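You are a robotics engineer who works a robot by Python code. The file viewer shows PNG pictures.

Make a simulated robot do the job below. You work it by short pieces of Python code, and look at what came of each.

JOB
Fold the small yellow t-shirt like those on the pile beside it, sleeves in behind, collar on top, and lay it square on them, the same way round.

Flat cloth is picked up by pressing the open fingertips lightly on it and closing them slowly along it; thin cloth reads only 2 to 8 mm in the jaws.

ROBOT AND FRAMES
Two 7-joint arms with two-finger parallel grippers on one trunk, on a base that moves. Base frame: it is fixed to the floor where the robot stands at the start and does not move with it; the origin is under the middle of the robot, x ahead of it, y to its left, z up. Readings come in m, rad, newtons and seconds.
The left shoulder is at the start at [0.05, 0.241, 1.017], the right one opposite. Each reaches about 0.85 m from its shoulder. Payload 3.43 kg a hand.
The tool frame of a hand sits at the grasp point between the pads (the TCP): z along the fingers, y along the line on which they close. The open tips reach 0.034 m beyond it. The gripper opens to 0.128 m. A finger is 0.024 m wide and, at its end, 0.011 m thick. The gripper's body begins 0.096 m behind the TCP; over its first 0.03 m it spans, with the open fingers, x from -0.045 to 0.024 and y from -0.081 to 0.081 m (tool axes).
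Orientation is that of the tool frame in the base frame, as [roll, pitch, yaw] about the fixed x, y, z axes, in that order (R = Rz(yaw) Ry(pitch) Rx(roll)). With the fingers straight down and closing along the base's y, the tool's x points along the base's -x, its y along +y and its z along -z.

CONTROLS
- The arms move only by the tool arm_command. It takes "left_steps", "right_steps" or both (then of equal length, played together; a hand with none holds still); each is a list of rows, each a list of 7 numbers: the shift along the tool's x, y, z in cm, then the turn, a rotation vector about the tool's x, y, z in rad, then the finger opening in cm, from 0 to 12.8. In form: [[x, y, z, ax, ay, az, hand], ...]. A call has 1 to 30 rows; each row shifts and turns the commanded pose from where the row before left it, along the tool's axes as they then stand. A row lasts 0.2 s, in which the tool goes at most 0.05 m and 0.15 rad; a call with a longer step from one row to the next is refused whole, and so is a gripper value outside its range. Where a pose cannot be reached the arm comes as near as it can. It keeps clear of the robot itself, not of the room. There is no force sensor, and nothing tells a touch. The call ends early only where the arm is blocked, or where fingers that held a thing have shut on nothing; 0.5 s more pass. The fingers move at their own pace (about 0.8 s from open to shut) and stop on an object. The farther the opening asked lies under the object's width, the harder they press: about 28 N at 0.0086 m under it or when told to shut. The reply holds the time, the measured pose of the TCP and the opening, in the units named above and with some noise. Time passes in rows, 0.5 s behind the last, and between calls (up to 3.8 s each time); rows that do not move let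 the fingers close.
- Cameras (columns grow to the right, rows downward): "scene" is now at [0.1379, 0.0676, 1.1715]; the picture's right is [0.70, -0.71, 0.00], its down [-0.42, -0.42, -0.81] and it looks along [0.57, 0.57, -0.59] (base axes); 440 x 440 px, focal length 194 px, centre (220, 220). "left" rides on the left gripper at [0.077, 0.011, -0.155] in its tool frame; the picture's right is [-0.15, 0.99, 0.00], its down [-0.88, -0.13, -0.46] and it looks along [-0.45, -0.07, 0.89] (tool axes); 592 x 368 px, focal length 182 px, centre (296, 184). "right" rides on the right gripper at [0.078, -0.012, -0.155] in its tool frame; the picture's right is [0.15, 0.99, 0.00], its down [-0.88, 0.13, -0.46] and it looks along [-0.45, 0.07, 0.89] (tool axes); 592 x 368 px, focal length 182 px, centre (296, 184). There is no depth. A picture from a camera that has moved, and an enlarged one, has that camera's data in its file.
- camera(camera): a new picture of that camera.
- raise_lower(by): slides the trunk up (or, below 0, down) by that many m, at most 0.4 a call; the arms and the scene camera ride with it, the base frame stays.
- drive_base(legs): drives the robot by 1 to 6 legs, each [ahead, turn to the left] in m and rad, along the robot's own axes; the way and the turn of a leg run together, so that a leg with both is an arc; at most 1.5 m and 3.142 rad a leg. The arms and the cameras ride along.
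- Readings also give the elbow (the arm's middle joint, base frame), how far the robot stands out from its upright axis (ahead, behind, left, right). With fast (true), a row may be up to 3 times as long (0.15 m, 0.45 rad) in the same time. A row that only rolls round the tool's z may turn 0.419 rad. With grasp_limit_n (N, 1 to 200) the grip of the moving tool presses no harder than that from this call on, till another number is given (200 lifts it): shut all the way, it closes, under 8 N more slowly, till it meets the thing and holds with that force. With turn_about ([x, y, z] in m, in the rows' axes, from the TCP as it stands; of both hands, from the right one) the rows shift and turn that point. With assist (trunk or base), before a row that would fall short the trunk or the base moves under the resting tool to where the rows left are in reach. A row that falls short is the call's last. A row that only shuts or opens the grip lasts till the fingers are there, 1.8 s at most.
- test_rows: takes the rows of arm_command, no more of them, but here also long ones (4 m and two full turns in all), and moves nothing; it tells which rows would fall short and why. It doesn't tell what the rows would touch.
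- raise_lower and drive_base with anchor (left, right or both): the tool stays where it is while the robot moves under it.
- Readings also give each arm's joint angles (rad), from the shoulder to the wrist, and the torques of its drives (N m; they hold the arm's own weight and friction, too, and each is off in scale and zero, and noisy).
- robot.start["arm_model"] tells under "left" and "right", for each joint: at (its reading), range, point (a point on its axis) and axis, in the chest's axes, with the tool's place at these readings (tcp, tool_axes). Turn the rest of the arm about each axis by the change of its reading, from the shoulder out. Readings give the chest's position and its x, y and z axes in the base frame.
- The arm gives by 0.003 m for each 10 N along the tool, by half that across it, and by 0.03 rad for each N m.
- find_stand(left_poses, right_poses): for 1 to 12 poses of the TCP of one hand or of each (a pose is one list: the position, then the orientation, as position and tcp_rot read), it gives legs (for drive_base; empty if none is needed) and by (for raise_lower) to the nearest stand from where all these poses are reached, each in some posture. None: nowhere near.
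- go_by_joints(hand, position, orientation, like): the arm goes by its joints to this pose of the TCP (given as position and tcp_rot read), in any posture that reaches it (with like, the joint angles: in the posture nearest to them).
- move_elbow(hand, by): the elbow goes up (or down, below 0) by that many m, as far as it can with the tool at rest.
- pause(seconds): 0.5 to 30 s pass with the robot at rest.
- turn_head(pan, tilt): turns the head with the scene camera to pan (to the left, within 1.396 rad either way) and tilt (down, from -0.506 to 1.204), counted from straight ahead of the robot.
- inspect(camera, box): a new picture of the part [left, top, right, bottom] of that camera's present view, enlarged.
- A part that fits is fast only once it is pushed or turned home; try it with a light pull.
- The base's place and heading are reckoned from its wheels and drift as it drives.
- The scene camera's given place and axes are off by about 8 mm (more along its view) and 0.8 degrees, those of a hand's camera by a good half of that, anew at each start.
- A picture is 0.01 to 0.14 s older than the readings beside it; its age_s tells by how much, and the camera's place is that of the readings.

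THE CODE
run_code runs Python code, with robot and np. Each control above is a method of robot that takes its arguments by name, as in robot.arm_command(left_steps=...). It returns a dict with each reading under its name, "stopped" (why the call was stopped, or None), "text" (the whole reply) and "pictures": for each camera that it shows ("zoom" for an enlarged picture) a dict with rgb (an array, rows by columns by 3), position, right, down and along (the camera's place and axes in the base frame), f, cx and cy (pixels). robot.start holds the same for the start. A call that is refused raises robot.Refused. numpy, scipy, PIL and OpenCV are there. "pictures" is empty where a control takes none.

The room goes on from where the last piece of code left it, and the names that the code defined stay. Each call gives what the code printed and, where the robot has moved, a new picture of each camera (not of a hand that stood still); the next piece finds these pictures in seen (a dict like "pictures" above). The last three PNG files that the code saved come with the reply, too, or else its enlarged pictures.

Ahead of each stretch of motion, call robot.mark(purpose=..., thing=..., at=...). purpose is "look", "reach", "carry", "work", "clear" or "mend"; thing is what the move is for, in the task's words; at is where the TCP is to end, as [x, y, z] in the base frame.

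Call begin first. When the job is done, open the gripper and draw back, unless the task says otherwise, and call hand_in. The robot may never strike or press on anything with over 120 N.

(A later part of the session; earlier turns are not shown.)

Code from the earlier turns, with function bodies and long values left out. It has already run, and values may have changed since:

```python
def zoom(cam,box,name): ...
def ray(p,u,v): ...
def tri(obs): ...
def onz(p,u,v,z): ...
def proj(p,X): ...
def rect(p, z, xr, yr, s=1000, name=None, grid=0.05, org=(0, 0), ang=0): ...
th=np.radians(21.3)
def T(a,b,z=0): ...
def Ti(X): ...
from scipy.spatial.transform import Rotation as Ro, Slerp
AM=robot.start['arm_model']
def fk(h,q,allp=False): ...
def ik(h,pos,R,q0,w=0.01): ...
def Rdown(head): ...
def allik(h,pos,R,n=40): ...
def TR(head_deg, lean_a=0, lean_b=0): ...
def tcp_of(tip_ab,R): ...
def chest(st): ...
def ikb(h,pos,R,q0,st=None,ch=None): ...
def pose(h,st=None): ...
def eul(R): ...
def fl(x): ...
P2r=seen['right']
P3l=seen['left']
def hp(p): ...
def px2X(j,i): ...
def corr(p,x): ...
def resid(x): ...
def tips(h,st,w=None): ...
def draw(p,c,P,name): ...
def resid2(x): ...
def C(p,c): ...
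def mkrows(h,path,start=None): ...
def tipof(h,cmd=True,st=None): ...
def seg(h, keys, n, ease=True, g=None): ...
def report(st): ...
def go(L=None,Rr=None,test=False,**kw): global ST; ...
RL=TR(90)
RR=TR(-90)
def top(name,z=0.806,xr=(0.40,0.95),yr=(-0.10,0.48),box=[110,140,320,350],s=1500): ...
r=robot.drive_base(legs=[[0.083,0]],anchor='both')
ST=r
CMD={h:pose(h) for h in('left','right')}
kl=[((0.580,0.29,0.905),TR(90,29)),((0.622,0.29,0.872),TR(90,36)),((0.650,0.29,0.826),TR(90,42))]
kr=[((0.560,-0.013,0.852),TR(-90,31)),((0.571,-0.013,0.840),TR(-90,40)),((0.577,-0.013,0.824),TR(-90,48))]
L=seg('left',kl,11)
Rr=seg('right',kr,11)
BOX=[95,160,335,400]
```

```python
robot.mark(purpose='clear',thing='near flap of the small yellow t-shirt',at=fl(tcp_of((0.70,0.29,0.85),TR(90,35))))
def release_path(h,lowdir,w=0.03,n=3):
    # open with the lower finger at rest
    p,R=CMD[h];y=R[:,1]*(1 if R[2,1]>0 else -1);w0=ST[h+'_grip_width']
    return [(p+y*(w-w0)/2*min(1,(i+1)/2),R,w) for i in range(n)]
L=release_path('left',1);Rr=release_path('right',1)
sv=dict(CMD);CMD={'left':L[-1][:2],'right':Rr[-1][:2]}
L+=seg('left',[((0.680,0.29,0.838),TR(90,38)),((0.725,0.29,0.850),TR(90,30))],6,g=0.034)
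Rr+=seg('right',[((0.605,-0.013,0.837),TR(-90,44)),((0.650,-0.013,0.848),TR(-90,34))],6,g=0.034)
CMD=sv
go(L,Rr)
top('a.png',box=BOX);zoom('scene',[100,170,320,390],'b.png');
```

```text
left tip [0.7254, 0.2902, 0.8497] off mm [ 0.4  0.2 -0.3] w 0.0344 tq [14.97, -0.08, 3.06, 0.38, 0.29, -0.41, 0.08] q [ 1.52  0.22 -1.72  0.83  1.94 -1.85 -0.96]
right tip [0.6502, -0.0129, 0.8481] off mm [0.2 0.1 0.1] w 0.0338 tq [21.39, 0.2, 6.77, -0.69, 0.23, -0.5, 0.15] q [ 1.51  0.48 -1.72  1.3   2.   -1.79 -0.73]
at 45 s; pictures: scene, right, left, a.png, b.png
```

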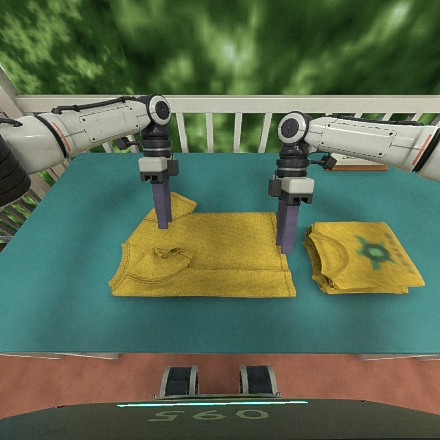

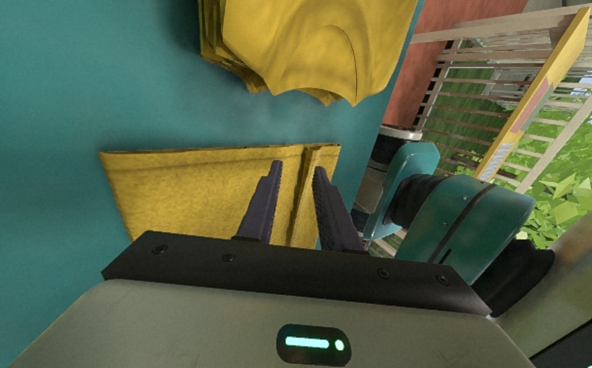

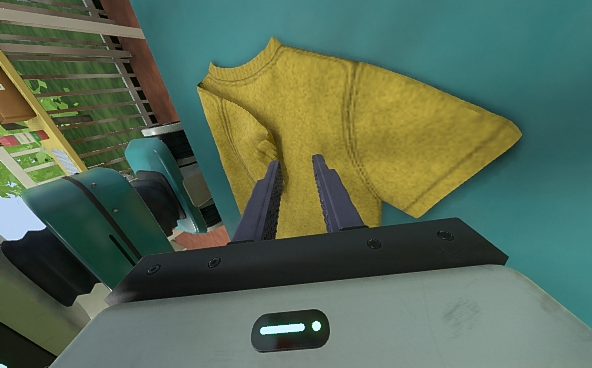

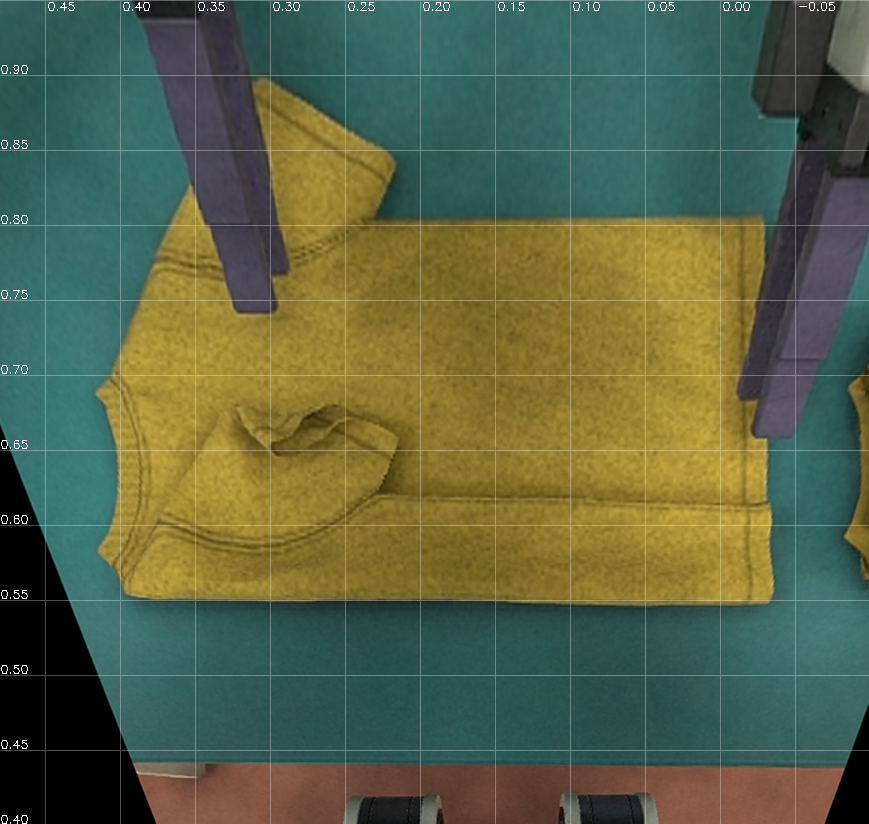

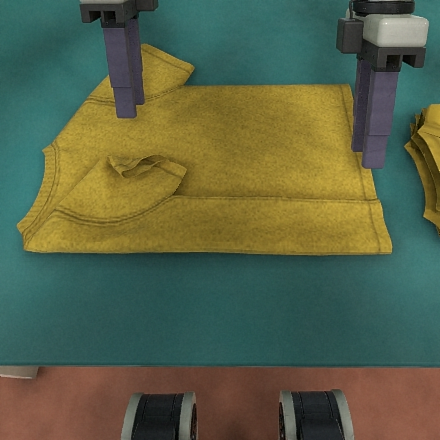

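```python
A=C(zoom('left',[225,105,315,195],'a.png'),'l');B=C(zoom('scene',[140,228,204,292],'b.png'),'s')
print(A['rgb'].shape)
```

```text
(368, 592, 3)
at 45 s; pictures: a.png, b.png
```

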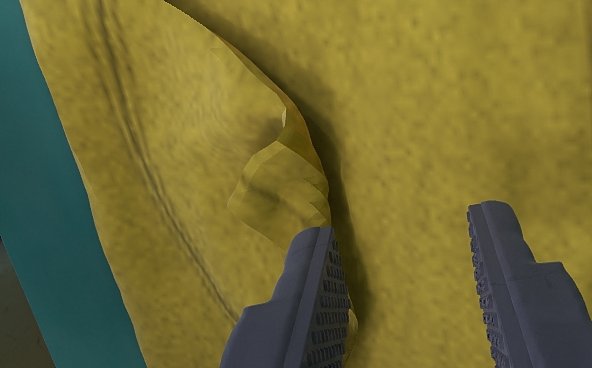

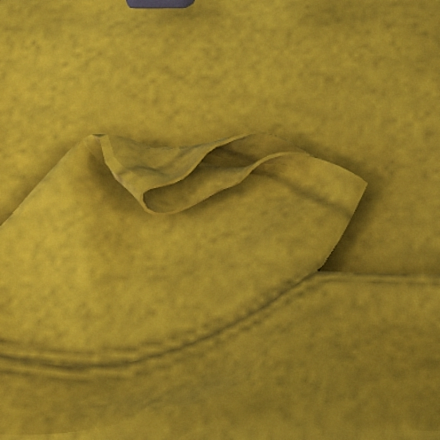

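```python
for o in ([(A,227,205),(B,150,210)],[(A,277,142),(B,103,137)],[(A,288,105),(B,90,135)]):
    x,e=tri(o);print(Ti(x),e)
```

```text
[0.638 0.291 0.823] [0.0008, 0.0008]
[0.668 0.314 0.825] [0.0003, 0.0003]
[0.672 0.323 0.819] [0.0018, 0.0018]
at 45 s; pictures: none, as the robot has not moved
```

```python
robot.mark(purpose='mend',thing='curled tip of the near sleeve',at=fl(tcp_of((0.735,0.295,0.821),TR(90,-15))))
L=seg('left',[((0.680,0.294,0.853),TR(90,12)),((0.643,0.295,0.843),TR(90,-6)),((0.637,0.295,0.822),TR(90,-15)),((0.685,0.296,0.821),TR(90,-15)),((0.735,0.297,0.821),TR(90,-15))],18,g=0.038)
Rr=seg('right',[((0.72,-0.013,0.848),TR(-90,14)),((0.776,-0.013,0.825),RR)],18,g=0.036)
go(L,Rr,test=True);go(L,Rr)
top('a.png',box=BOX);zoom('scene',[100,170,320,390],'b.png');
```

```text
every row is in reach
left tip [0.7357, 0.2972, 0.821] off mm [0.7 0.2 0. ] w 0.0384 tq [10.5, -0.53, 4.22, 0.7, -0.37, 0.02, 0.05] q [ 1.61  0.66 -1.84  1.91  1.26 -1.26 -0.26]
right tip [0.7764, -0.0133, 0.8246] off mm [ 0.4 -0.3 -0.4] w 0.0369 tq [19.99, -0.19, 7.38, -0.88, -0.09, 0.04, 0.11] q [ 1.58  0.55 -1.75  1.45  1.6  -1.39 -0.66]
at 49 s; pictures: scene, right, left, a.png, b.png
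```

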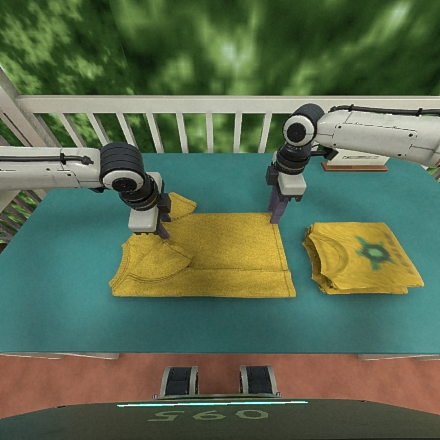

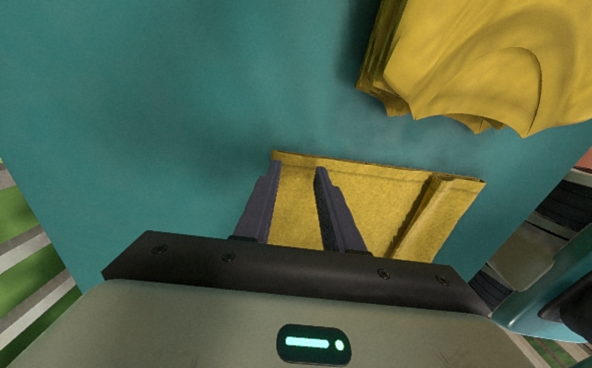

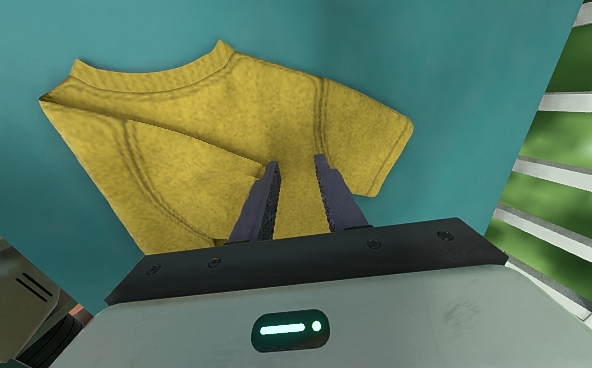

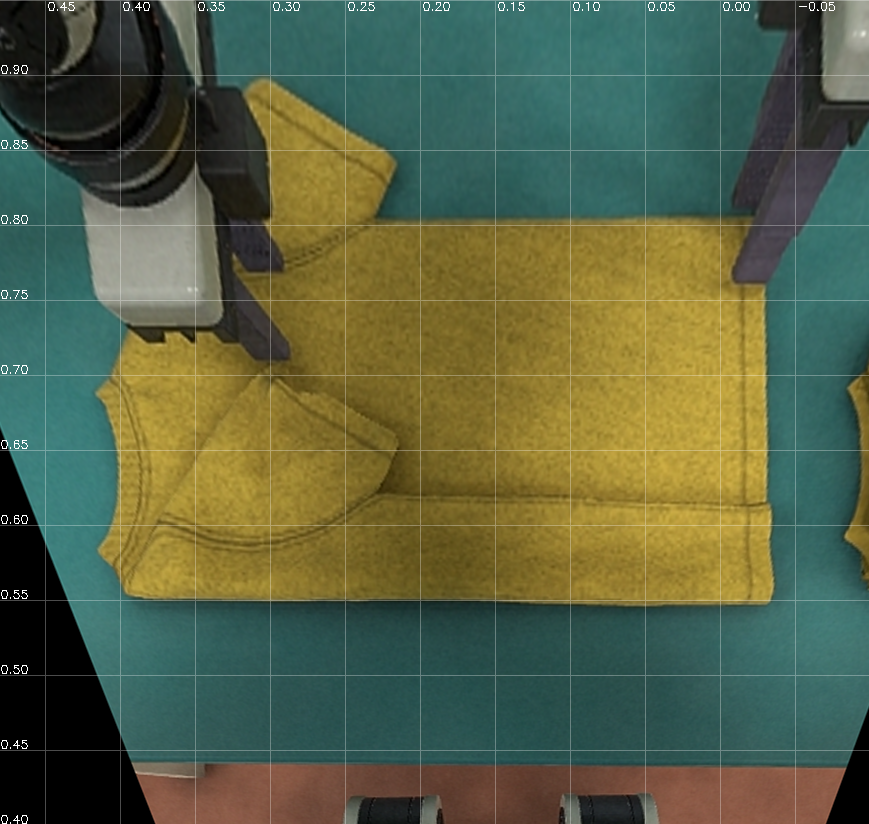

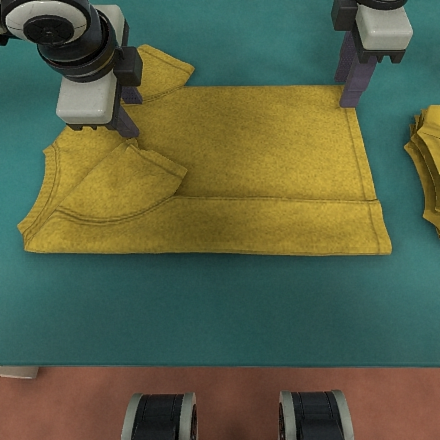

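```python
robot.mark(purpose='reach',thing='far sleeve and hem corner of the small yellow t-shirt',at=fl(tcp_of((0.863,0.296,0.801),RL)))
L=seg('left',[((0.80,0.296,0.836),TR(90,-9)),((0.855,0.296,0.826),TR(90,-1)),((0.863,0.296,0.801),RL)],11,g=0.035)
Rr=seg('right',[((0.778,-0.013,0.801),RR)],11,g=0.036)
go(L,Rr,test=True);go(L,Rr)
A=zoom('left',[230,110,370,197],'a.png');B=zoom('right',[230,120,370,207],'b.png')
```

```text
every row is in reach
left tip [0.8632, 0.2963, 0.8031] off mm [0.2 0.3 2.1] w 0.0352 tq [13.38, 0.04, 2.48, 0.33, 0.0, 0.08, 0.02] q [ 1.49  0.22 -1.71  0.79  1.63 -1.4  -1.01]
right tip [0.7783, -0.0132, 0.8026] off mm [ 0.3 -0.2  1.6] w 0.0357 tq [18.74, -0.51, 5.86, -0.73, -0.17, 0.02, 0.13] q [ 1.53  0.53 -1.76  1.42  1.57 -1.36 -0.67]
at 52 s; pictures: scene, right, left, a.png, b.png
```

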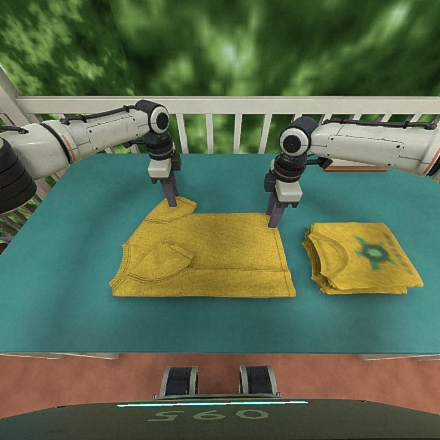

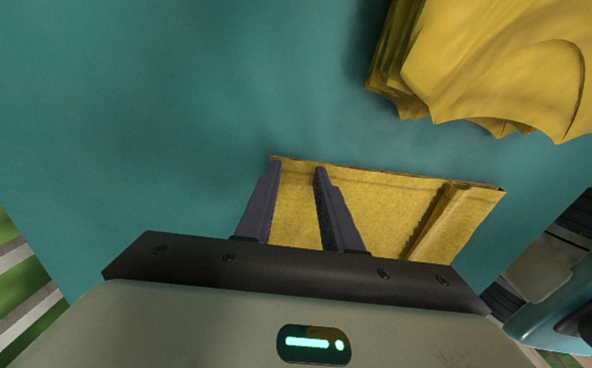

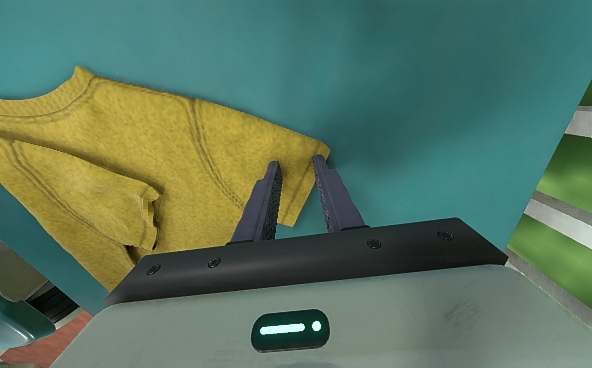

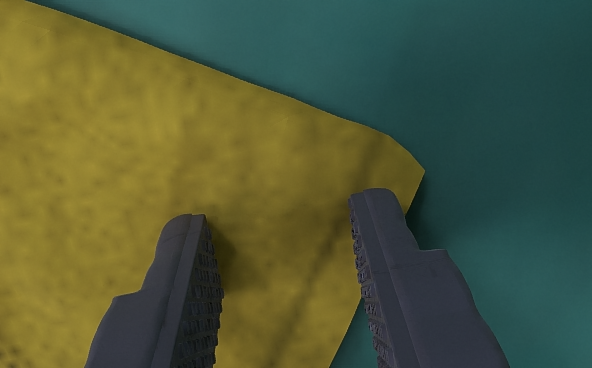

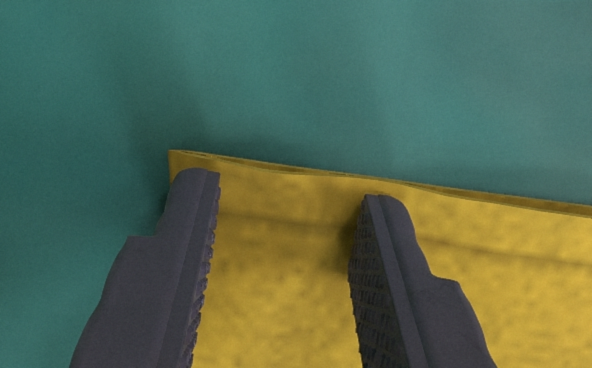

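```python
robot.mark(purpose='work',thing='pinch the far sleeve and hem corner of the small yellow t-shirt',at=fl(tcp_of((0.852,0.296,0.801),RL)))
gs=[0.031,0.026,0.021,0.017,0.013,0]
sh=[0.001,0.003,0.005,0.007,0.009,0.009]
L=[(tcp_of((0.863-s,0.296,0.801),RL),RL,g) for s,g in zip(sh,gs)]
Rr=[(tcp_of((0.778-s,-0.013,0.8008),RR),RR,g) for s,g in zip(sh,gs)]
go(L,Rr)
top('a.png',box=BOX);A=zoom('left',[230,110,370,197],'b.png');B=zoom('right',[230,120,370,207],'c.png')
```

```text
left tip [0.8546, 0.2957, 0.8032] off mm [ 0.6 -0.3  2.2] w 0.0032 tq [13.08, -0.39, 2.65, 0.27, 0.02, -0.01, 0.01] q [ 1.49  0.26 -1.71  0.88  1.62 -1.4  -0.96]
right tip [0.7693, -0.0125, 0.8026] off mm [0.3 0.5 1.8] w 0.0057 tq [18.03, -0.33, 6.07, -0.63, -0.09, 0.26, 0.13] q [ 1.53  0.55 -1.76  1.46  1.56 -1.36 -0.65]
at 58 s; pictures: scene, right, left, a.png, b.png, c.png
```

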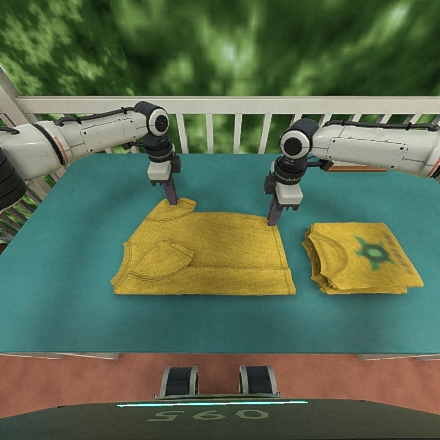

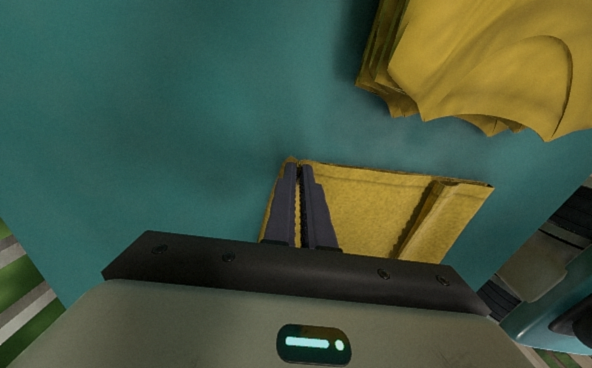

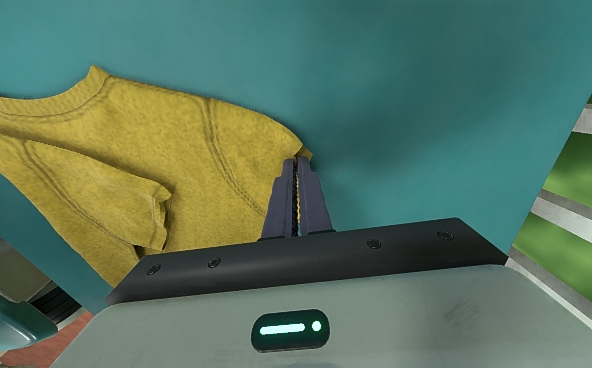

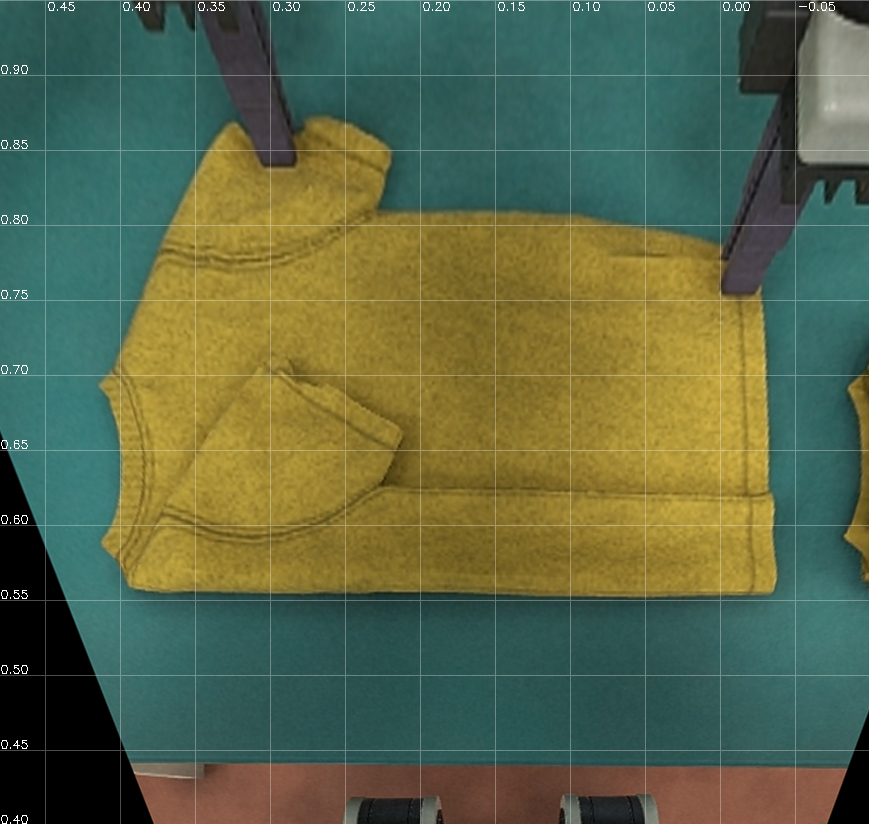

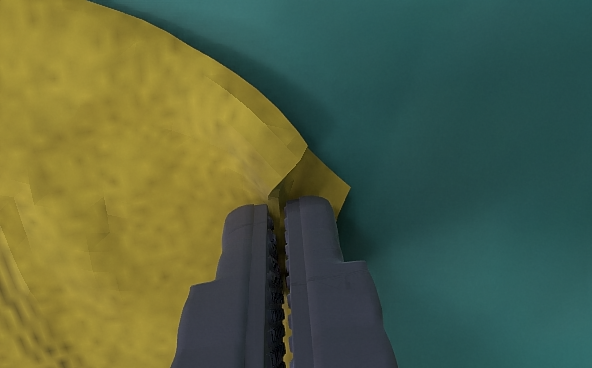

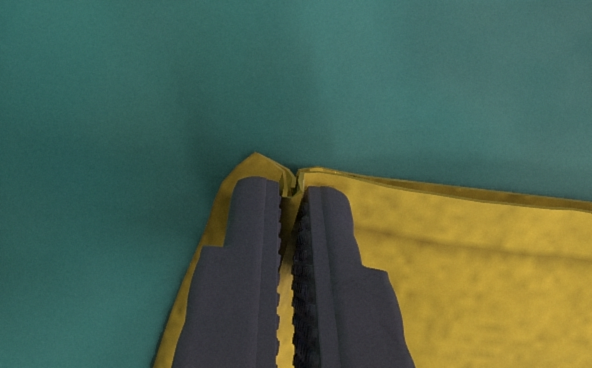

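```python
robot.mark(purpose='work',thing='fold the far side and sleeve of the small yellow t-shirt',at=fl(tcp_of((0.622,0.296,0.834),TR(90,-32))))
kl=[((0.846,0.296,0.842),TR(90,-4)),((0.820,0.296,0.885),TR(90,-9)),((0.780,0.296,0.915),TR(90,-14)),((0.730,0.296,0.925),TR(90,-19)),((0.682,0.296,0.912),TR(90,-24)),((0.645,0.296,0.878),TR(90,-28)),((0.623,0.296,0.834),TR(90,-32))]
kr=[((0.767,-0.013,0.822),TR(-90,-6)),((0.760,-0.013,0.840),TR(-90,-13)),((0.748,-0.013,0.852),TR(-90,-20)),((0.734,-0.013,0.856),TR(-90,-27)),((0.720,-0.013,0.852),TR(-90,-34)),((0.709,-0.013,0.840),TR(-90,-41)),((0.704,-0.013,0.824),TR(-90,-48))]
L=seg('left',kl,22);Rr=seg('right',kr,22)
t=robot.test_rows(left_steps=mkrows('left',L),right_steps=mkrows('right',Rr))['text'];print(t)
if 'every row' in t:
    go(L,Rr)
    top('a.png',box=BOX,z=0.809);zoom('scene',[100,170,320,390],'b.png');
```

```text
left hand would fall short: row 21 (row 21: joint 4 at its end (1 is at the shoulder); short by 0.011 m and 0.017 rad; the last pose is in reach with the trunk moved by 0.05 m; with assist the robot looks for a place from which the rows are in reach)
at 58 s; pictures: scene
```

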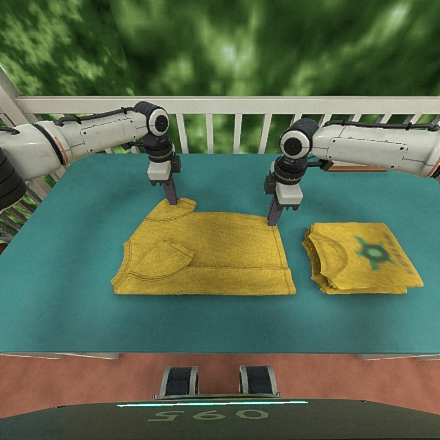

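```python
kl=[((0.846,0.296,0.842),TR(90,-4)),((0.820,0.296,0.885),TR(90,-8)),((0.780,0.296,0.915),TR(90,-12)),((0.730,0.296,0.925),TR(90,-16)),((0.682,0.296,0.912),TR(90,-19)),((0.645,0.296,0.878),TR(90,-22)),((0.623,0.296,0.832),TR(90,-24))]
L=seg('left',kl,22);Rr=seg('right',kr,22)
def safe(L=None,Rr=None,**kw):
    a={}
    if L: a['left_steps']=mkrows('left',L)
    if Rr: a['right_steps']=mkrows('right',Rr)
    t=robot.test_rows(**a)['text']
    if 'every row' not in t: print('NOT RUN:',t);return False
    go(L,Rr,**kw);return True
if safe(L,Rr):
    top('a.png',box=BOX,z=0.809);zoom('scene',[100,170,320,390],'b.png');
```

```text
left tip [0.6233, 0.2958, 0.8326] off mm [ 0.3 -0.2  0.6] w 0.003 tq [8.02, 0.41, 3.09, 1.05, -0.53, -0.13, -0.03] q [ 1.64  0.73 -1.94  2.45  0.94 -1.41  0.24]
right tip [0.7042, -0.0129, 0.8243] off mm [0.2 0.1 0.3] w 0.0053 tq [13.1, 0.04, 5.5, 1.98, -0.69, -0.35, 0.06] q [ 1.44  0.77 -2.07  2.4   0.22 -1.49  0.35]
at 63 s; pictures: scene, right, left, a.png, b.png
```

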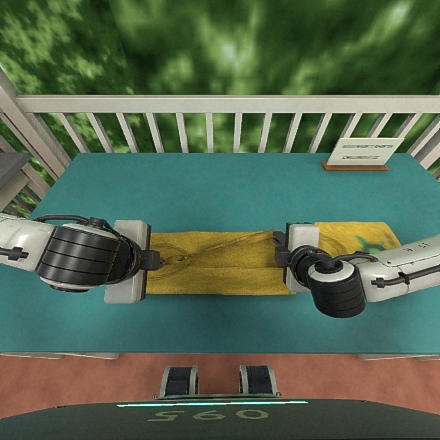

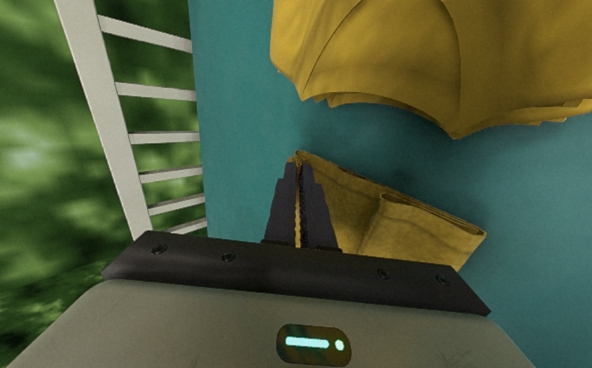

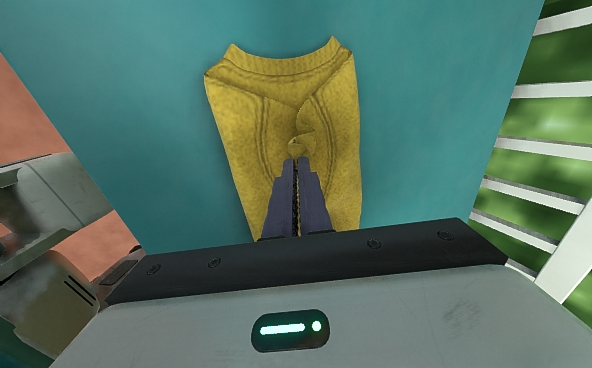

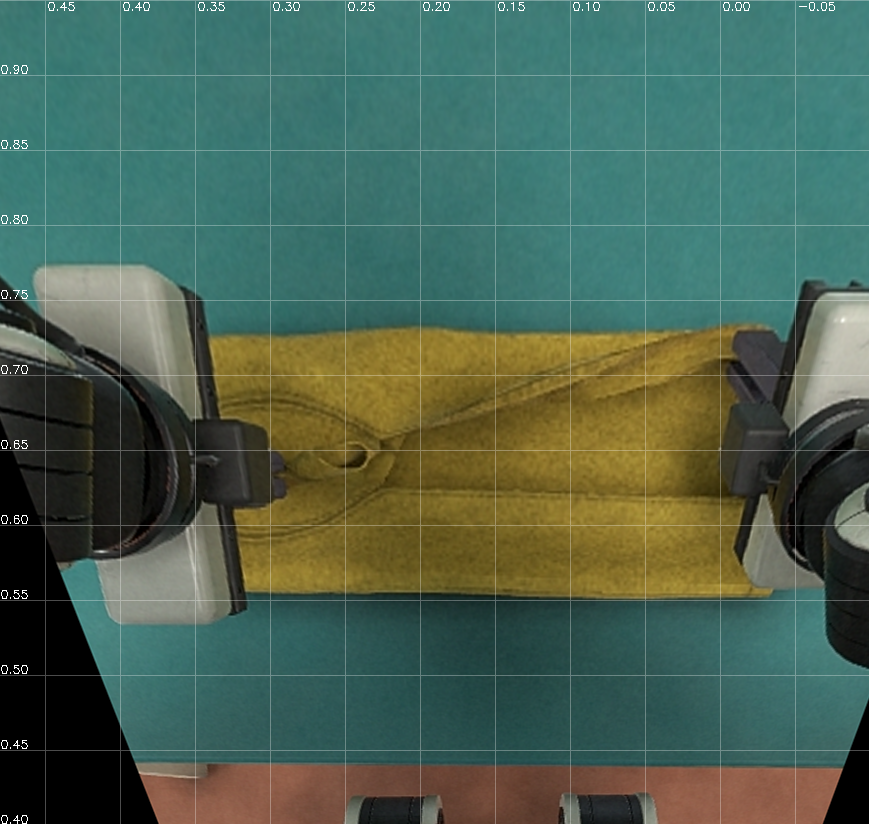

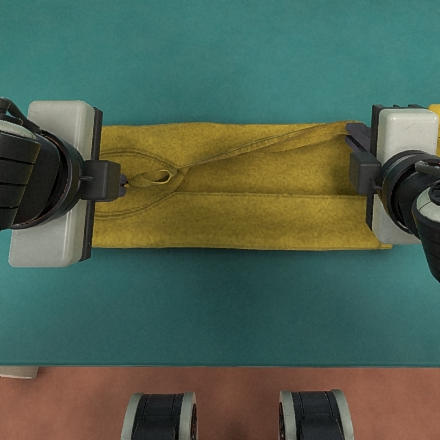

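```python
robot.mark(purpose='clear',thing='far flap of the small yellow t-shirt',at=fl(tcp_of((0.63,0.296,0.838),TR(90,-24))))
L=release_path('left',1,w=0.036);Rr=release_path('right',1,w=0.036)
go(L,Rr)
top('a.png',box=BOX,z=0.809);A=C(zoom('left',[220,90,380,189],'b.png'),'l');B=C(zoom('right',[220,120,380,219],'c.png'),'r')
```

```text
left tip [0.6384, 0.296, 0.8392] off mm [ 0.3 -0.   0.5] w 0.0361 tq [8.68, 0.28, 3.33, 1.03, -0.5, -0.11, 0.03] q [ 1.66  0.74 -1.92  2.41  0.98 -1.39  0.18]
right tip [0.7144, -0.0129, 0.8354] off mm [0.1 0.1 0. ] w 0.0365 tq [13.84, 0.29, 5.72, 2.52, -0.75, -0.32, 0.07] q [ 1.47  0.78 -2.04  2.39  0.27 -1.47  0.32]
at 64 s; pictures: scene, right, left, a.png, b.png, c.png
```

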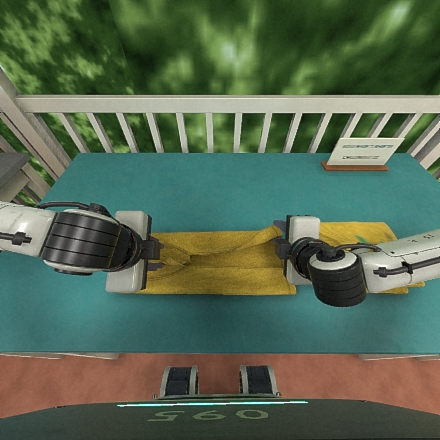

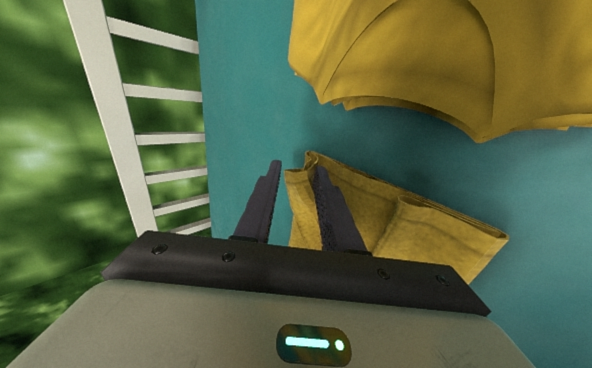

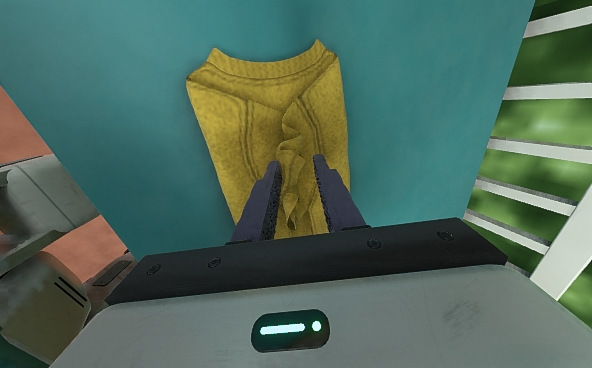

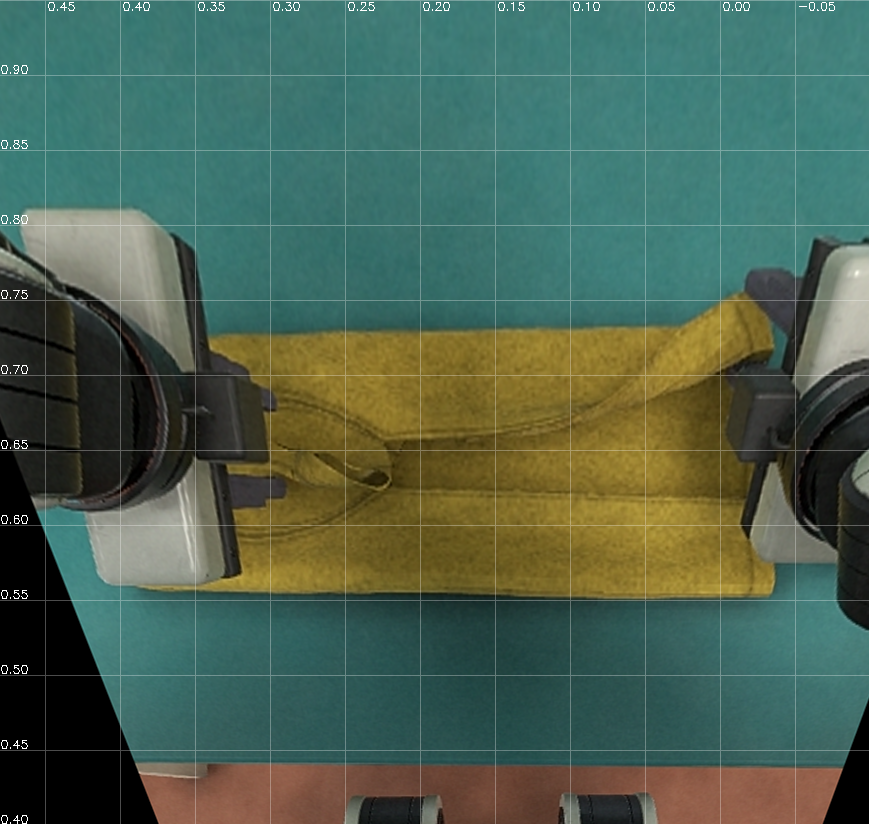

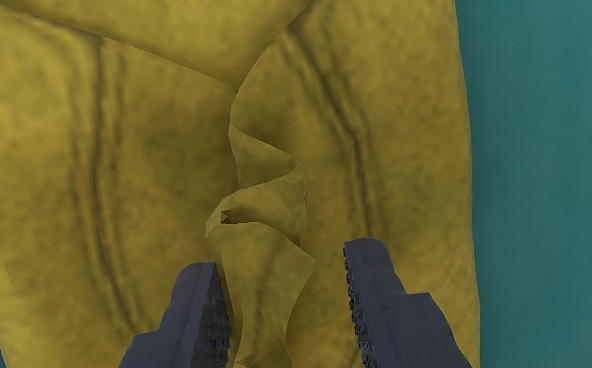

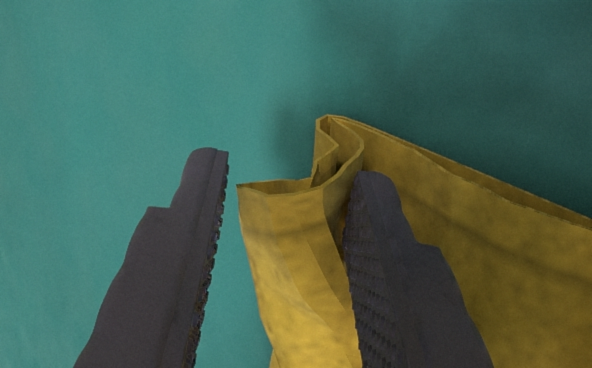

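```python
def padkey(a,b,z,hd,la,w=0.036):
    # far pad's lower edge at (a,z) -> tip centre
    return ((a-w/2*np.cos(np.radians(la)),b,z+w/2*np.sin(np.radians(la))),TR(hd,la))
robot.mark(purpose='work',thing='stroke the far flap and sleeve flat',at=fl(tcp_of((0.54,0.30,0.84),TR(90,12))))
kl=[padkey(0.659,0.298,0.837,90,-10),padkey(0.650,0.300,0.829,90,4),padkey(0.622,0.302,0.827,90,11),padkey(0.590,0.303,0.827,90,12),padkey(0.562,0.303,0.827,90,12),padkey(0.555,0.303,0.860,90,12)]
kr=[padkey(0.722,-0.013,0.846,-90,-34),padkey(0.708,-0.013,0.838,-90,-18),padkey(0.690,-0.013,0.829,-90,-3),padkey(0.668,-0.013,0.823,-90,7),padkey(0.648,-0.013,0.823,-90,8),padkey(0.642,-0.013,0.860,-90,6)]
L=seg('left',kl,17);Rr=seg('right',kr,17)
if safe(L,Rr):
    top('a.png',box=BOX,z=0.809);A=C(zoom('left',[200,40,440,189],'b.png'),'l');B=C(zoom('right',[180,110,400,247],'c.png'),'r')
```

```text
left tip [0.5381, 0.3032, 0.8644] off mm [0.7 0.2 0.6] w 0.0361 tq [8.67, -0.8, 3.49, 0.17, 0.27, -0.13, -0.04] q [ 1.71  0.77 -1.79  2.21  1.79 -1.45 -0.18]
right tip [0.6235, -0.0132, 0.8621] off mm [-0.6 -0.2  0.2] w 0.0365 tq [16.16, -0.13, 6.5, -0.8, 0.0, -0.01, 0.09] q [ 1.7   0.76 -1.78  2.01  1.71 -1.45 -0.33]
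at 68 s; pictures: scene, right, left, a.png, b.png, c.png
```

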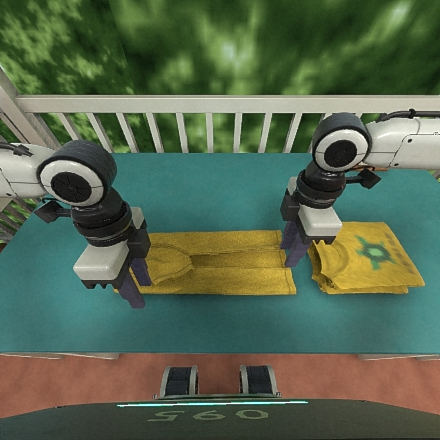

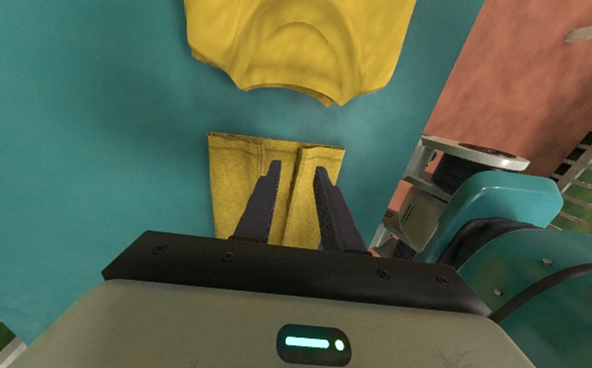

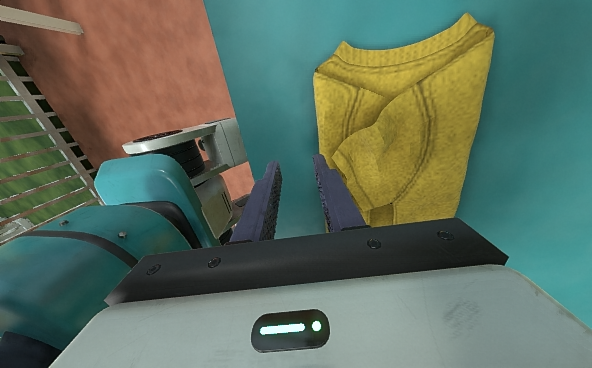

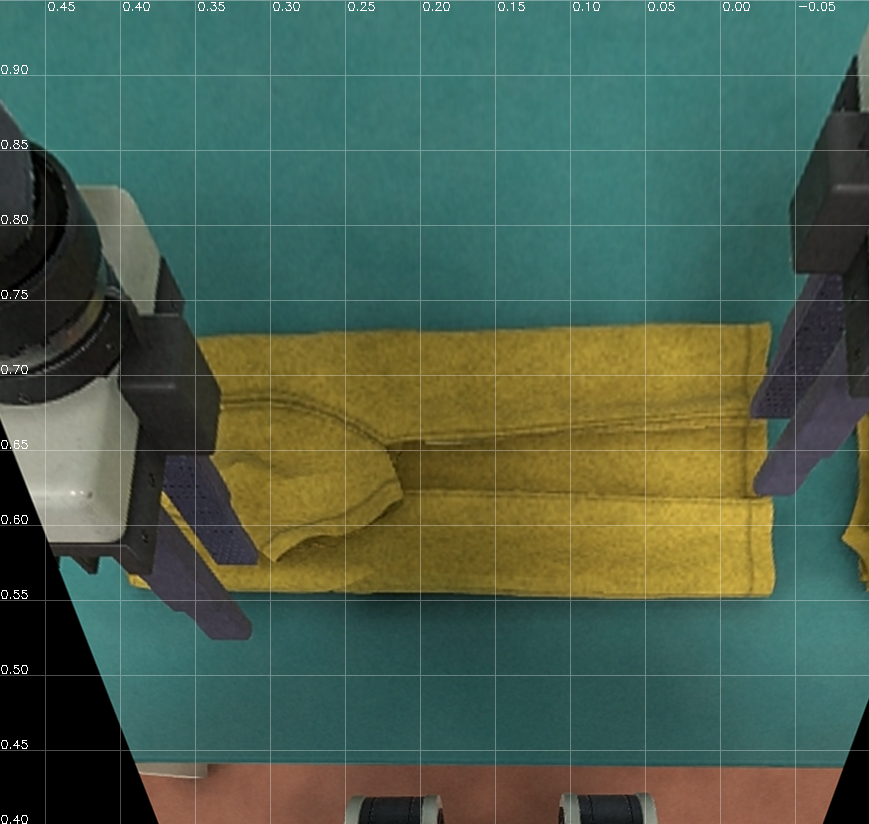

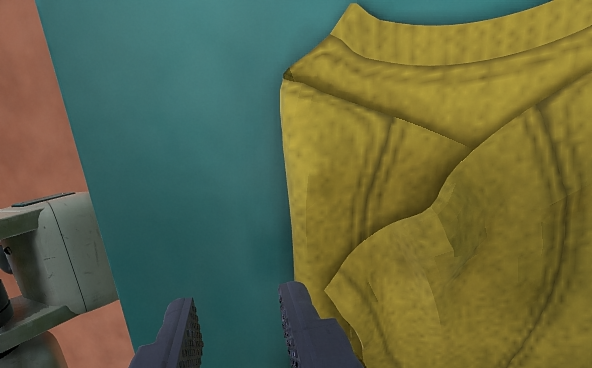

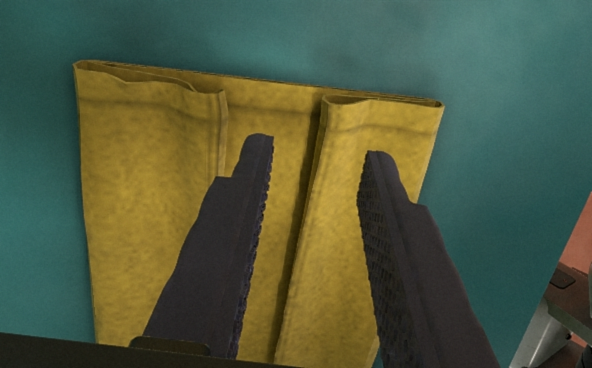

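```python
HR=C(zoom('right',[372,110,592,330],'a.png'),'r');HL=C(zoom('left',[0,100,240,340],'b.png'),'l')
print(HR['position'],HL['position'])
```

```text
[0.647 0.152 1.044] [0.409 0.563 1.044]
at 68 s; pictures: a.png, b.png
```

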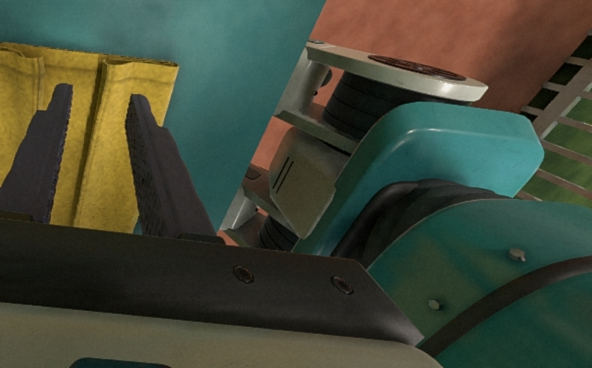

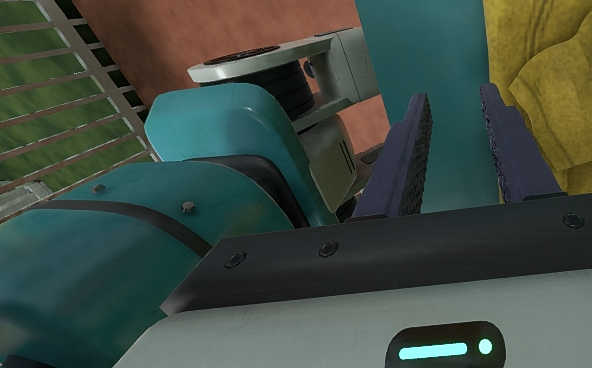

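```python
def inchest(p,c,Rc,mir=False):
    q=dict(p);M=np.diag([1,-1 if mir else 1,1])@Rc.T
    q.update(position=M@(p['position']-c*np.array([1,1,0])),right=M@p['right'],down=M@p['down'],along=M@p['along']);return q
c1=np.array([0.1017,0.1984,1.147]);R1=Ro.from_euler('z',np.arctan2(0.3702,0.9289)).as_matrix();c2,R2=chest(ST)
a1=inchest(C(P2r,'r'),c1,R1,True);a2=inchest(C(P3l,'l'),c1,R1);a3=inchest(HR,c2,R2,True);a4=inchest(HL,c2,R2)
print('plate corner',tri([(a1,490,172),(a2,98,157),(a3,400,103),(a4,252,85)]))
print('hip disc',tri([(a1,515,156),(a2,78,141),(a3,417,66),(a4,242,55)]))
print('screw',tri([(a1,506,238),(a2,89,260),(a3,435,304),(a4,188,207)]))
print('front cover',tri([(a1,428,205),(a2,172,195),(a3,283,175),(a4,350,155)]))
print(Ti(c2),np.degrees(np.arctan2(R2[1,0],R2[0,0])-th))
```

```text
plate corner (array([0.022, 0.157, 0.77 ]), [0.0115, 0.0017, 0.004, 0.0089])
hip disc (array([-0.087,  0.185,  0.688]), [0.0057, 0.0041, 0.005, 0.0059])
screw (array([0.257, 0.159, 1.001]), [0.0037, 0.0233, 0.0123, 0.0277])
front cover (array([0.118, 0.057, 0.771]), [0.0066, 0.0037, 0.0016, 0.0061])
[0.25  0.148 1.147] 0.47055554236970637
at 68 s; pictures: none, as the robot has not moved
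```

```python
def ch_at(deg,a=0.25,b=0.148,z=1.147): return (T(a,b,z),Ro.from_euler('z',th+np.radians(deg)).as_matrix())
def chk(name,deg,kl,kr,ql,qr,**kw):
    out=[]
    for h,(tip,R),q in(('left',kl,ql),('right',kr,qr)):
        q,e,er,el=ikb(h,tcp_of(tip,R),R,q,ch=ch_at(deg,**kw));rg=np.array(AM[h]['range'])
        print(name,deg,h,q.round(2),'err',round(e,3),round(er,2),'marg',round(min(np.minimum(q-rg[:,0],rg[:,1]-q)),2),'el',el);out.append(q)
    return out
ql=np.array(ST['left_joint angles']);qr=np.array(ST['right_joint angles'])
ql[6]+=1.5;qr[6]-=1.5
ql,qr=chk('hem',0,((0.572,-0.004,0.803),TR(180,-3)),((0.714,-0.004,0.803),TR(0,3)),ql,qr)
ql,qr=chk('top',0,((0.572,0.13,1.0),TR(180,-3,15)),((0.714,0.13,1.0),TR(0,3,15)),ql,qr)
for deg in(25,35):
  for bb,lb in((0.36,30),(0.28,35),(0.28,45)):
    chk('end %s %s'%(bb,lb),deg,((0.572,bb,0.835),TR(180,-3,lb)),((0.714,bb,0.835),TR(0,3,lb)),ql,qr)
ql[6]-=3;qr[6]+=3
for deg in(-25,-35):
  for bb,zz,lb in((-0.31,1.03,25),(-0.31,1.03,40),(-0.15,0.875,50)):
    chk('pile %s %s'%(bb,lb),deg,((0.71,bb,zz),TR(0,3,lb)),((0.57,bb,zz),TR(180,-3,lb)),ql,qr)
```

```text
hem 0 left [ 1.58 -0.28 -1.81  1.49  1.55 -1.34  1.77] err 0.0 0.0 marg 0.12 el [0.593 0.286 1.145]
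hem 0 right [ 1.59  0.59 -1.83  1.65  1.61 -1.35 -2.09] err 0.0 0.0 marg 0.66 el [ 0.569 -0.248  1.146]
top 0 left [ 1.81  0.42 -1.4   2.09  1.81 -1.44  1.72] err 0.0 0.0 marg 0.42 el [0.582 0.497 1.219]
top 0 right [ 1.9  -0.01 -1.69  1.17  1.87 -1.86 -1.98] err 0.0 0.0 marg 0.15 el [ 0.593 -0.069  1.246]
end 0.36 30 25 left [ 1.32  0.78 -1.51  1.9   1.76 -1.16  0.59] err 0.0 0.0 marg 0.62 el [0.314 0.668 1.089]
end 0.36 30 25 right [ 1.44 -0.4  -1.57  0.36  1.33 -1.89 -1.96] err 0.015 0.09 marg 0.0 el [0.588 0.193 1.11 ]
end 0.28 35 25 left [ 1.28  0.65 -1.52  1.93  1.71 -1.05  0.74] err 0.0 0.0 marg 0.58 el [0.347 0.647 1.073]
end 0.28 35 25 right [ 1.52 -0.25 -1.96  0.62  1.73 -1.92 -1.87] err 0.0 0.0 marg 0.09 el [0.625 0.161 1.125]
end 0.28 45 25 left [ 1.12  0.7  -1.41  1.87  1.84 -1.03  0.52] err 0.0 0.0 marg 0.64 el [0.32  0.652 1.042]
end 0.28 45 25 right [ 1.45 -0.4  -2.05  0.36  1.68 -2.01 -2.  ] err 0.009 0.05 marg 0.0 el [0.589 0.191 1.104]
end 0.36 30 35 left [ 1.31  0.52 -1.49  1.71  1.77 -1.24  0.5 ] err 0.0 0.0 marg 0.77 el [0.296 0.641 1.078]
end 0.36 30 35 right [ 1.52 -0.2  -1.91  0.5   1.74 -1.89 -1.85] err 0.0 0.0 marg 0.12 el [0.628 0.216 1.124]
end 0.28 35 35 left [ 1.27  0.41 -1.5   1.76  1.74 -1.14  0.63] err 0.0 0.0 marg 0.76 el [0.322 0.62  1.062]
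end 0.28 35 35 right [ 1.59  0.09 -1.96  1.02  1.81 -1.87 -1.64] err 0.0 0.0 marg 0.14 el [0.688 0.15  1.145]
end 0.28 45 35 left [ 1.13  0.45 -1.4   1.69  1.85 -1.14  0.44] err 0.0 0.0 marg 0.83 el [0.299 0.621 1.029]
end 0.28 45 35 right [ 1.51 -0.11 -2.05  0.69  1.81 -2.01 -1.78] err 0.0 0.0 marg 0.0 el [0.65  0.196 1.12 ]
pile -0.31 25 -25 left [ 1.8  -0.4  -1.57  0.35  1.93 -1.26 -1.94] err 0.016 0.09 marg 0.0 el [0.583 0.105 1.21 ]
pile -0.31 25 -25 right [ 2.06  0.75 -1.77  1.85  1.56 -1.82  0.58] err 0.0 0.0 marg 0.19 el [ 0.305 -0.36   1.256]
pile -0.31 40 -25 left [ 1.68 -0.21 -1.39  0.68  1.74 -1.09 -1.85] err 0.0 0.0 marg 0.2 el [0.632 0.145 1.183]
pile -0.31 40 -25 right [ 2.11  0.6  -1.91  1.94  1.45 -1.87  0.75] err 0.0 0.0 marg 0.14 el [ 0.335 -0.335  1.278]
pile -0.15 50 -25 left [ 1.29  0.52 -1.5   1.64  1.42 -0.64 -1.64] err 0.0 0.0 marg 0.88 el [0.698 0.356 1.07 ]
pile -0.15 50 -25 right [ 1.81 -0.07 -2.1   1.82  1.47 -1.84  1.39] err 0.0 0.0 marg 0.17 el [ 0.483 -0.185  1.211]
pile -0.31 25 -35 left [ 1.78 -0.22 -1.44  0.42  1.76 -1.38 -1.87] err 0.0 0.0 marg 0.18 el [0.618 0.078 1.21 ]
pile -0.31 25 -35 right [ 2.03  0.49 -1.76  1.67  1.56 -1.73  0.49] err 0.0 0.0 marg 0.27 el [ 0.287 -0.331  1.268]
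pile -0.31 40 -35 left [ 1.67  0.13 -1.42  1.05  1.65 -1.06 -1.62] err 0.0 0.0 marg 0.53 el [0.694 0.157 1.18 ]
pile -0.31 40 -35 right [ 2.08  0.37 -1.9   1.77  1.44 -1.77  0.66] err 0.0 0.0 marg 0.24 el [ 0.313 -0.305  1.287]
pile -0.15 50 -35 left [ 1.27  0.78 -1.51  1.83  1.29 -0.61 -1.46] err 0.0 0.0 marg 0.69 el [0.73  0.356 1.079]
pile -0.15 50 -35 right [ 1.81 -0.24 -2.08  1.67  1.43 -1.8   1.25] err 0.0 0.0 marg 0.16 el [ 0.443 -0.17   1.209]
at 68 s; pictures: none, as the robot has not moved
```

```python
RN=TR(180,-2);RF=TR(0,2)
robot.mark(purpose='reach',thing='hem corners of the small yellow t-shirt',at=fl(tcp_of((0.573,-0.003,0.803),RN)))
kl=[((0.552,0.215,0.878),TR(114,8)),((0.565,0.105,0.876),TR(143,3)),((0.572,0.018,0.858),TR(170,-1)),((0.573,-0.003,0.826),RN)]
kr=[((0.668,-0.010,0.868),TR(-58,5)),((0.706,-0.006,0.864),TR(-26,4)),((0.714,-0.003,0.850),TR(-4,3)),((0.713,-0.003,0.826),RF)]
L=seg('left',kl,17,g=0.046);Rr=seg('right',kr,17,g=0.046)
if safe(L,Rr):
    top('a.png',box=BOX,z=0.809);A=C(zoom('left',[200,100,400,224],'b.png'),'l');B=C(zoom('right',[200,100,400,224],'c.png'),'r')
```

```text
Traceback (most recent call last):
  File "code39", line 7, in <module>
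    if safe(L,Rr):
       ~~~~^^^^^^
  File "code33", line 10, in safe
    go(L,Rr,**kw);return True
    ~~^^^^^^^^^^^
  File "code19", line 29, in go
    r=robot.arm_command(**a,**kw);ST=r
Refused: row 6 steps farther than a row can; nothing moved
at 68 s; pictures: scene
```

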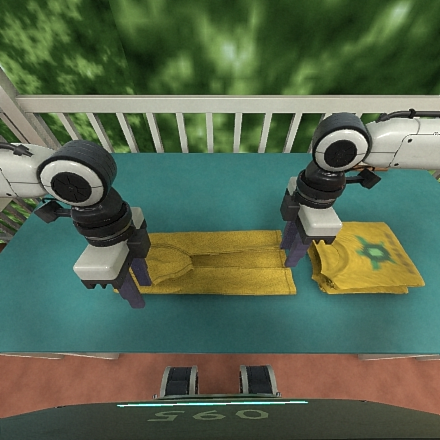

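```python
L=seg('left',kl,20,g=0.046);Rr=seg('right',kr,20,g=0.046)
print([max(np.linalg.norm(r[3:6]) for r in mkrows(h,p)) for h,p in(('left',L),('right',Rr))])
if safe(L,Rr):
    top('a.png',box=BOX,z=0.809);A=C(zoom('left',[200,100,400,224],'b.png'),'l');B=C(zoom('right',[200,100,400,224],'c.png'),'r')
```

```text
[np.float64(0.13166739612779504), np.float64(0.1432881115095406)]
left tip [0.5737, -0.0026, 0.8255] off mm [ 0.7  0.4 -0.5] w 0.0462 tq [9.9, 1.61, 4.08, -0.6, 0.06, -0.15, 0.05] q [ 1.74 -0.3  -1.87  1.48  1.74 -1.25  1.73]
right tip [0.7134, -0.0029, 0.826] off mm [0.4 0.1 0. ] w 0.0464 tq [19.08, 0.05, 7.27, -0.39, -0.08, -0.05, 0.13] q [ 1.59  0.62 -1.76  1.7   1.59 -1.41 -2.06]
at 73 s; pictures: scene, right, left, a.png, b.png, c.png
```

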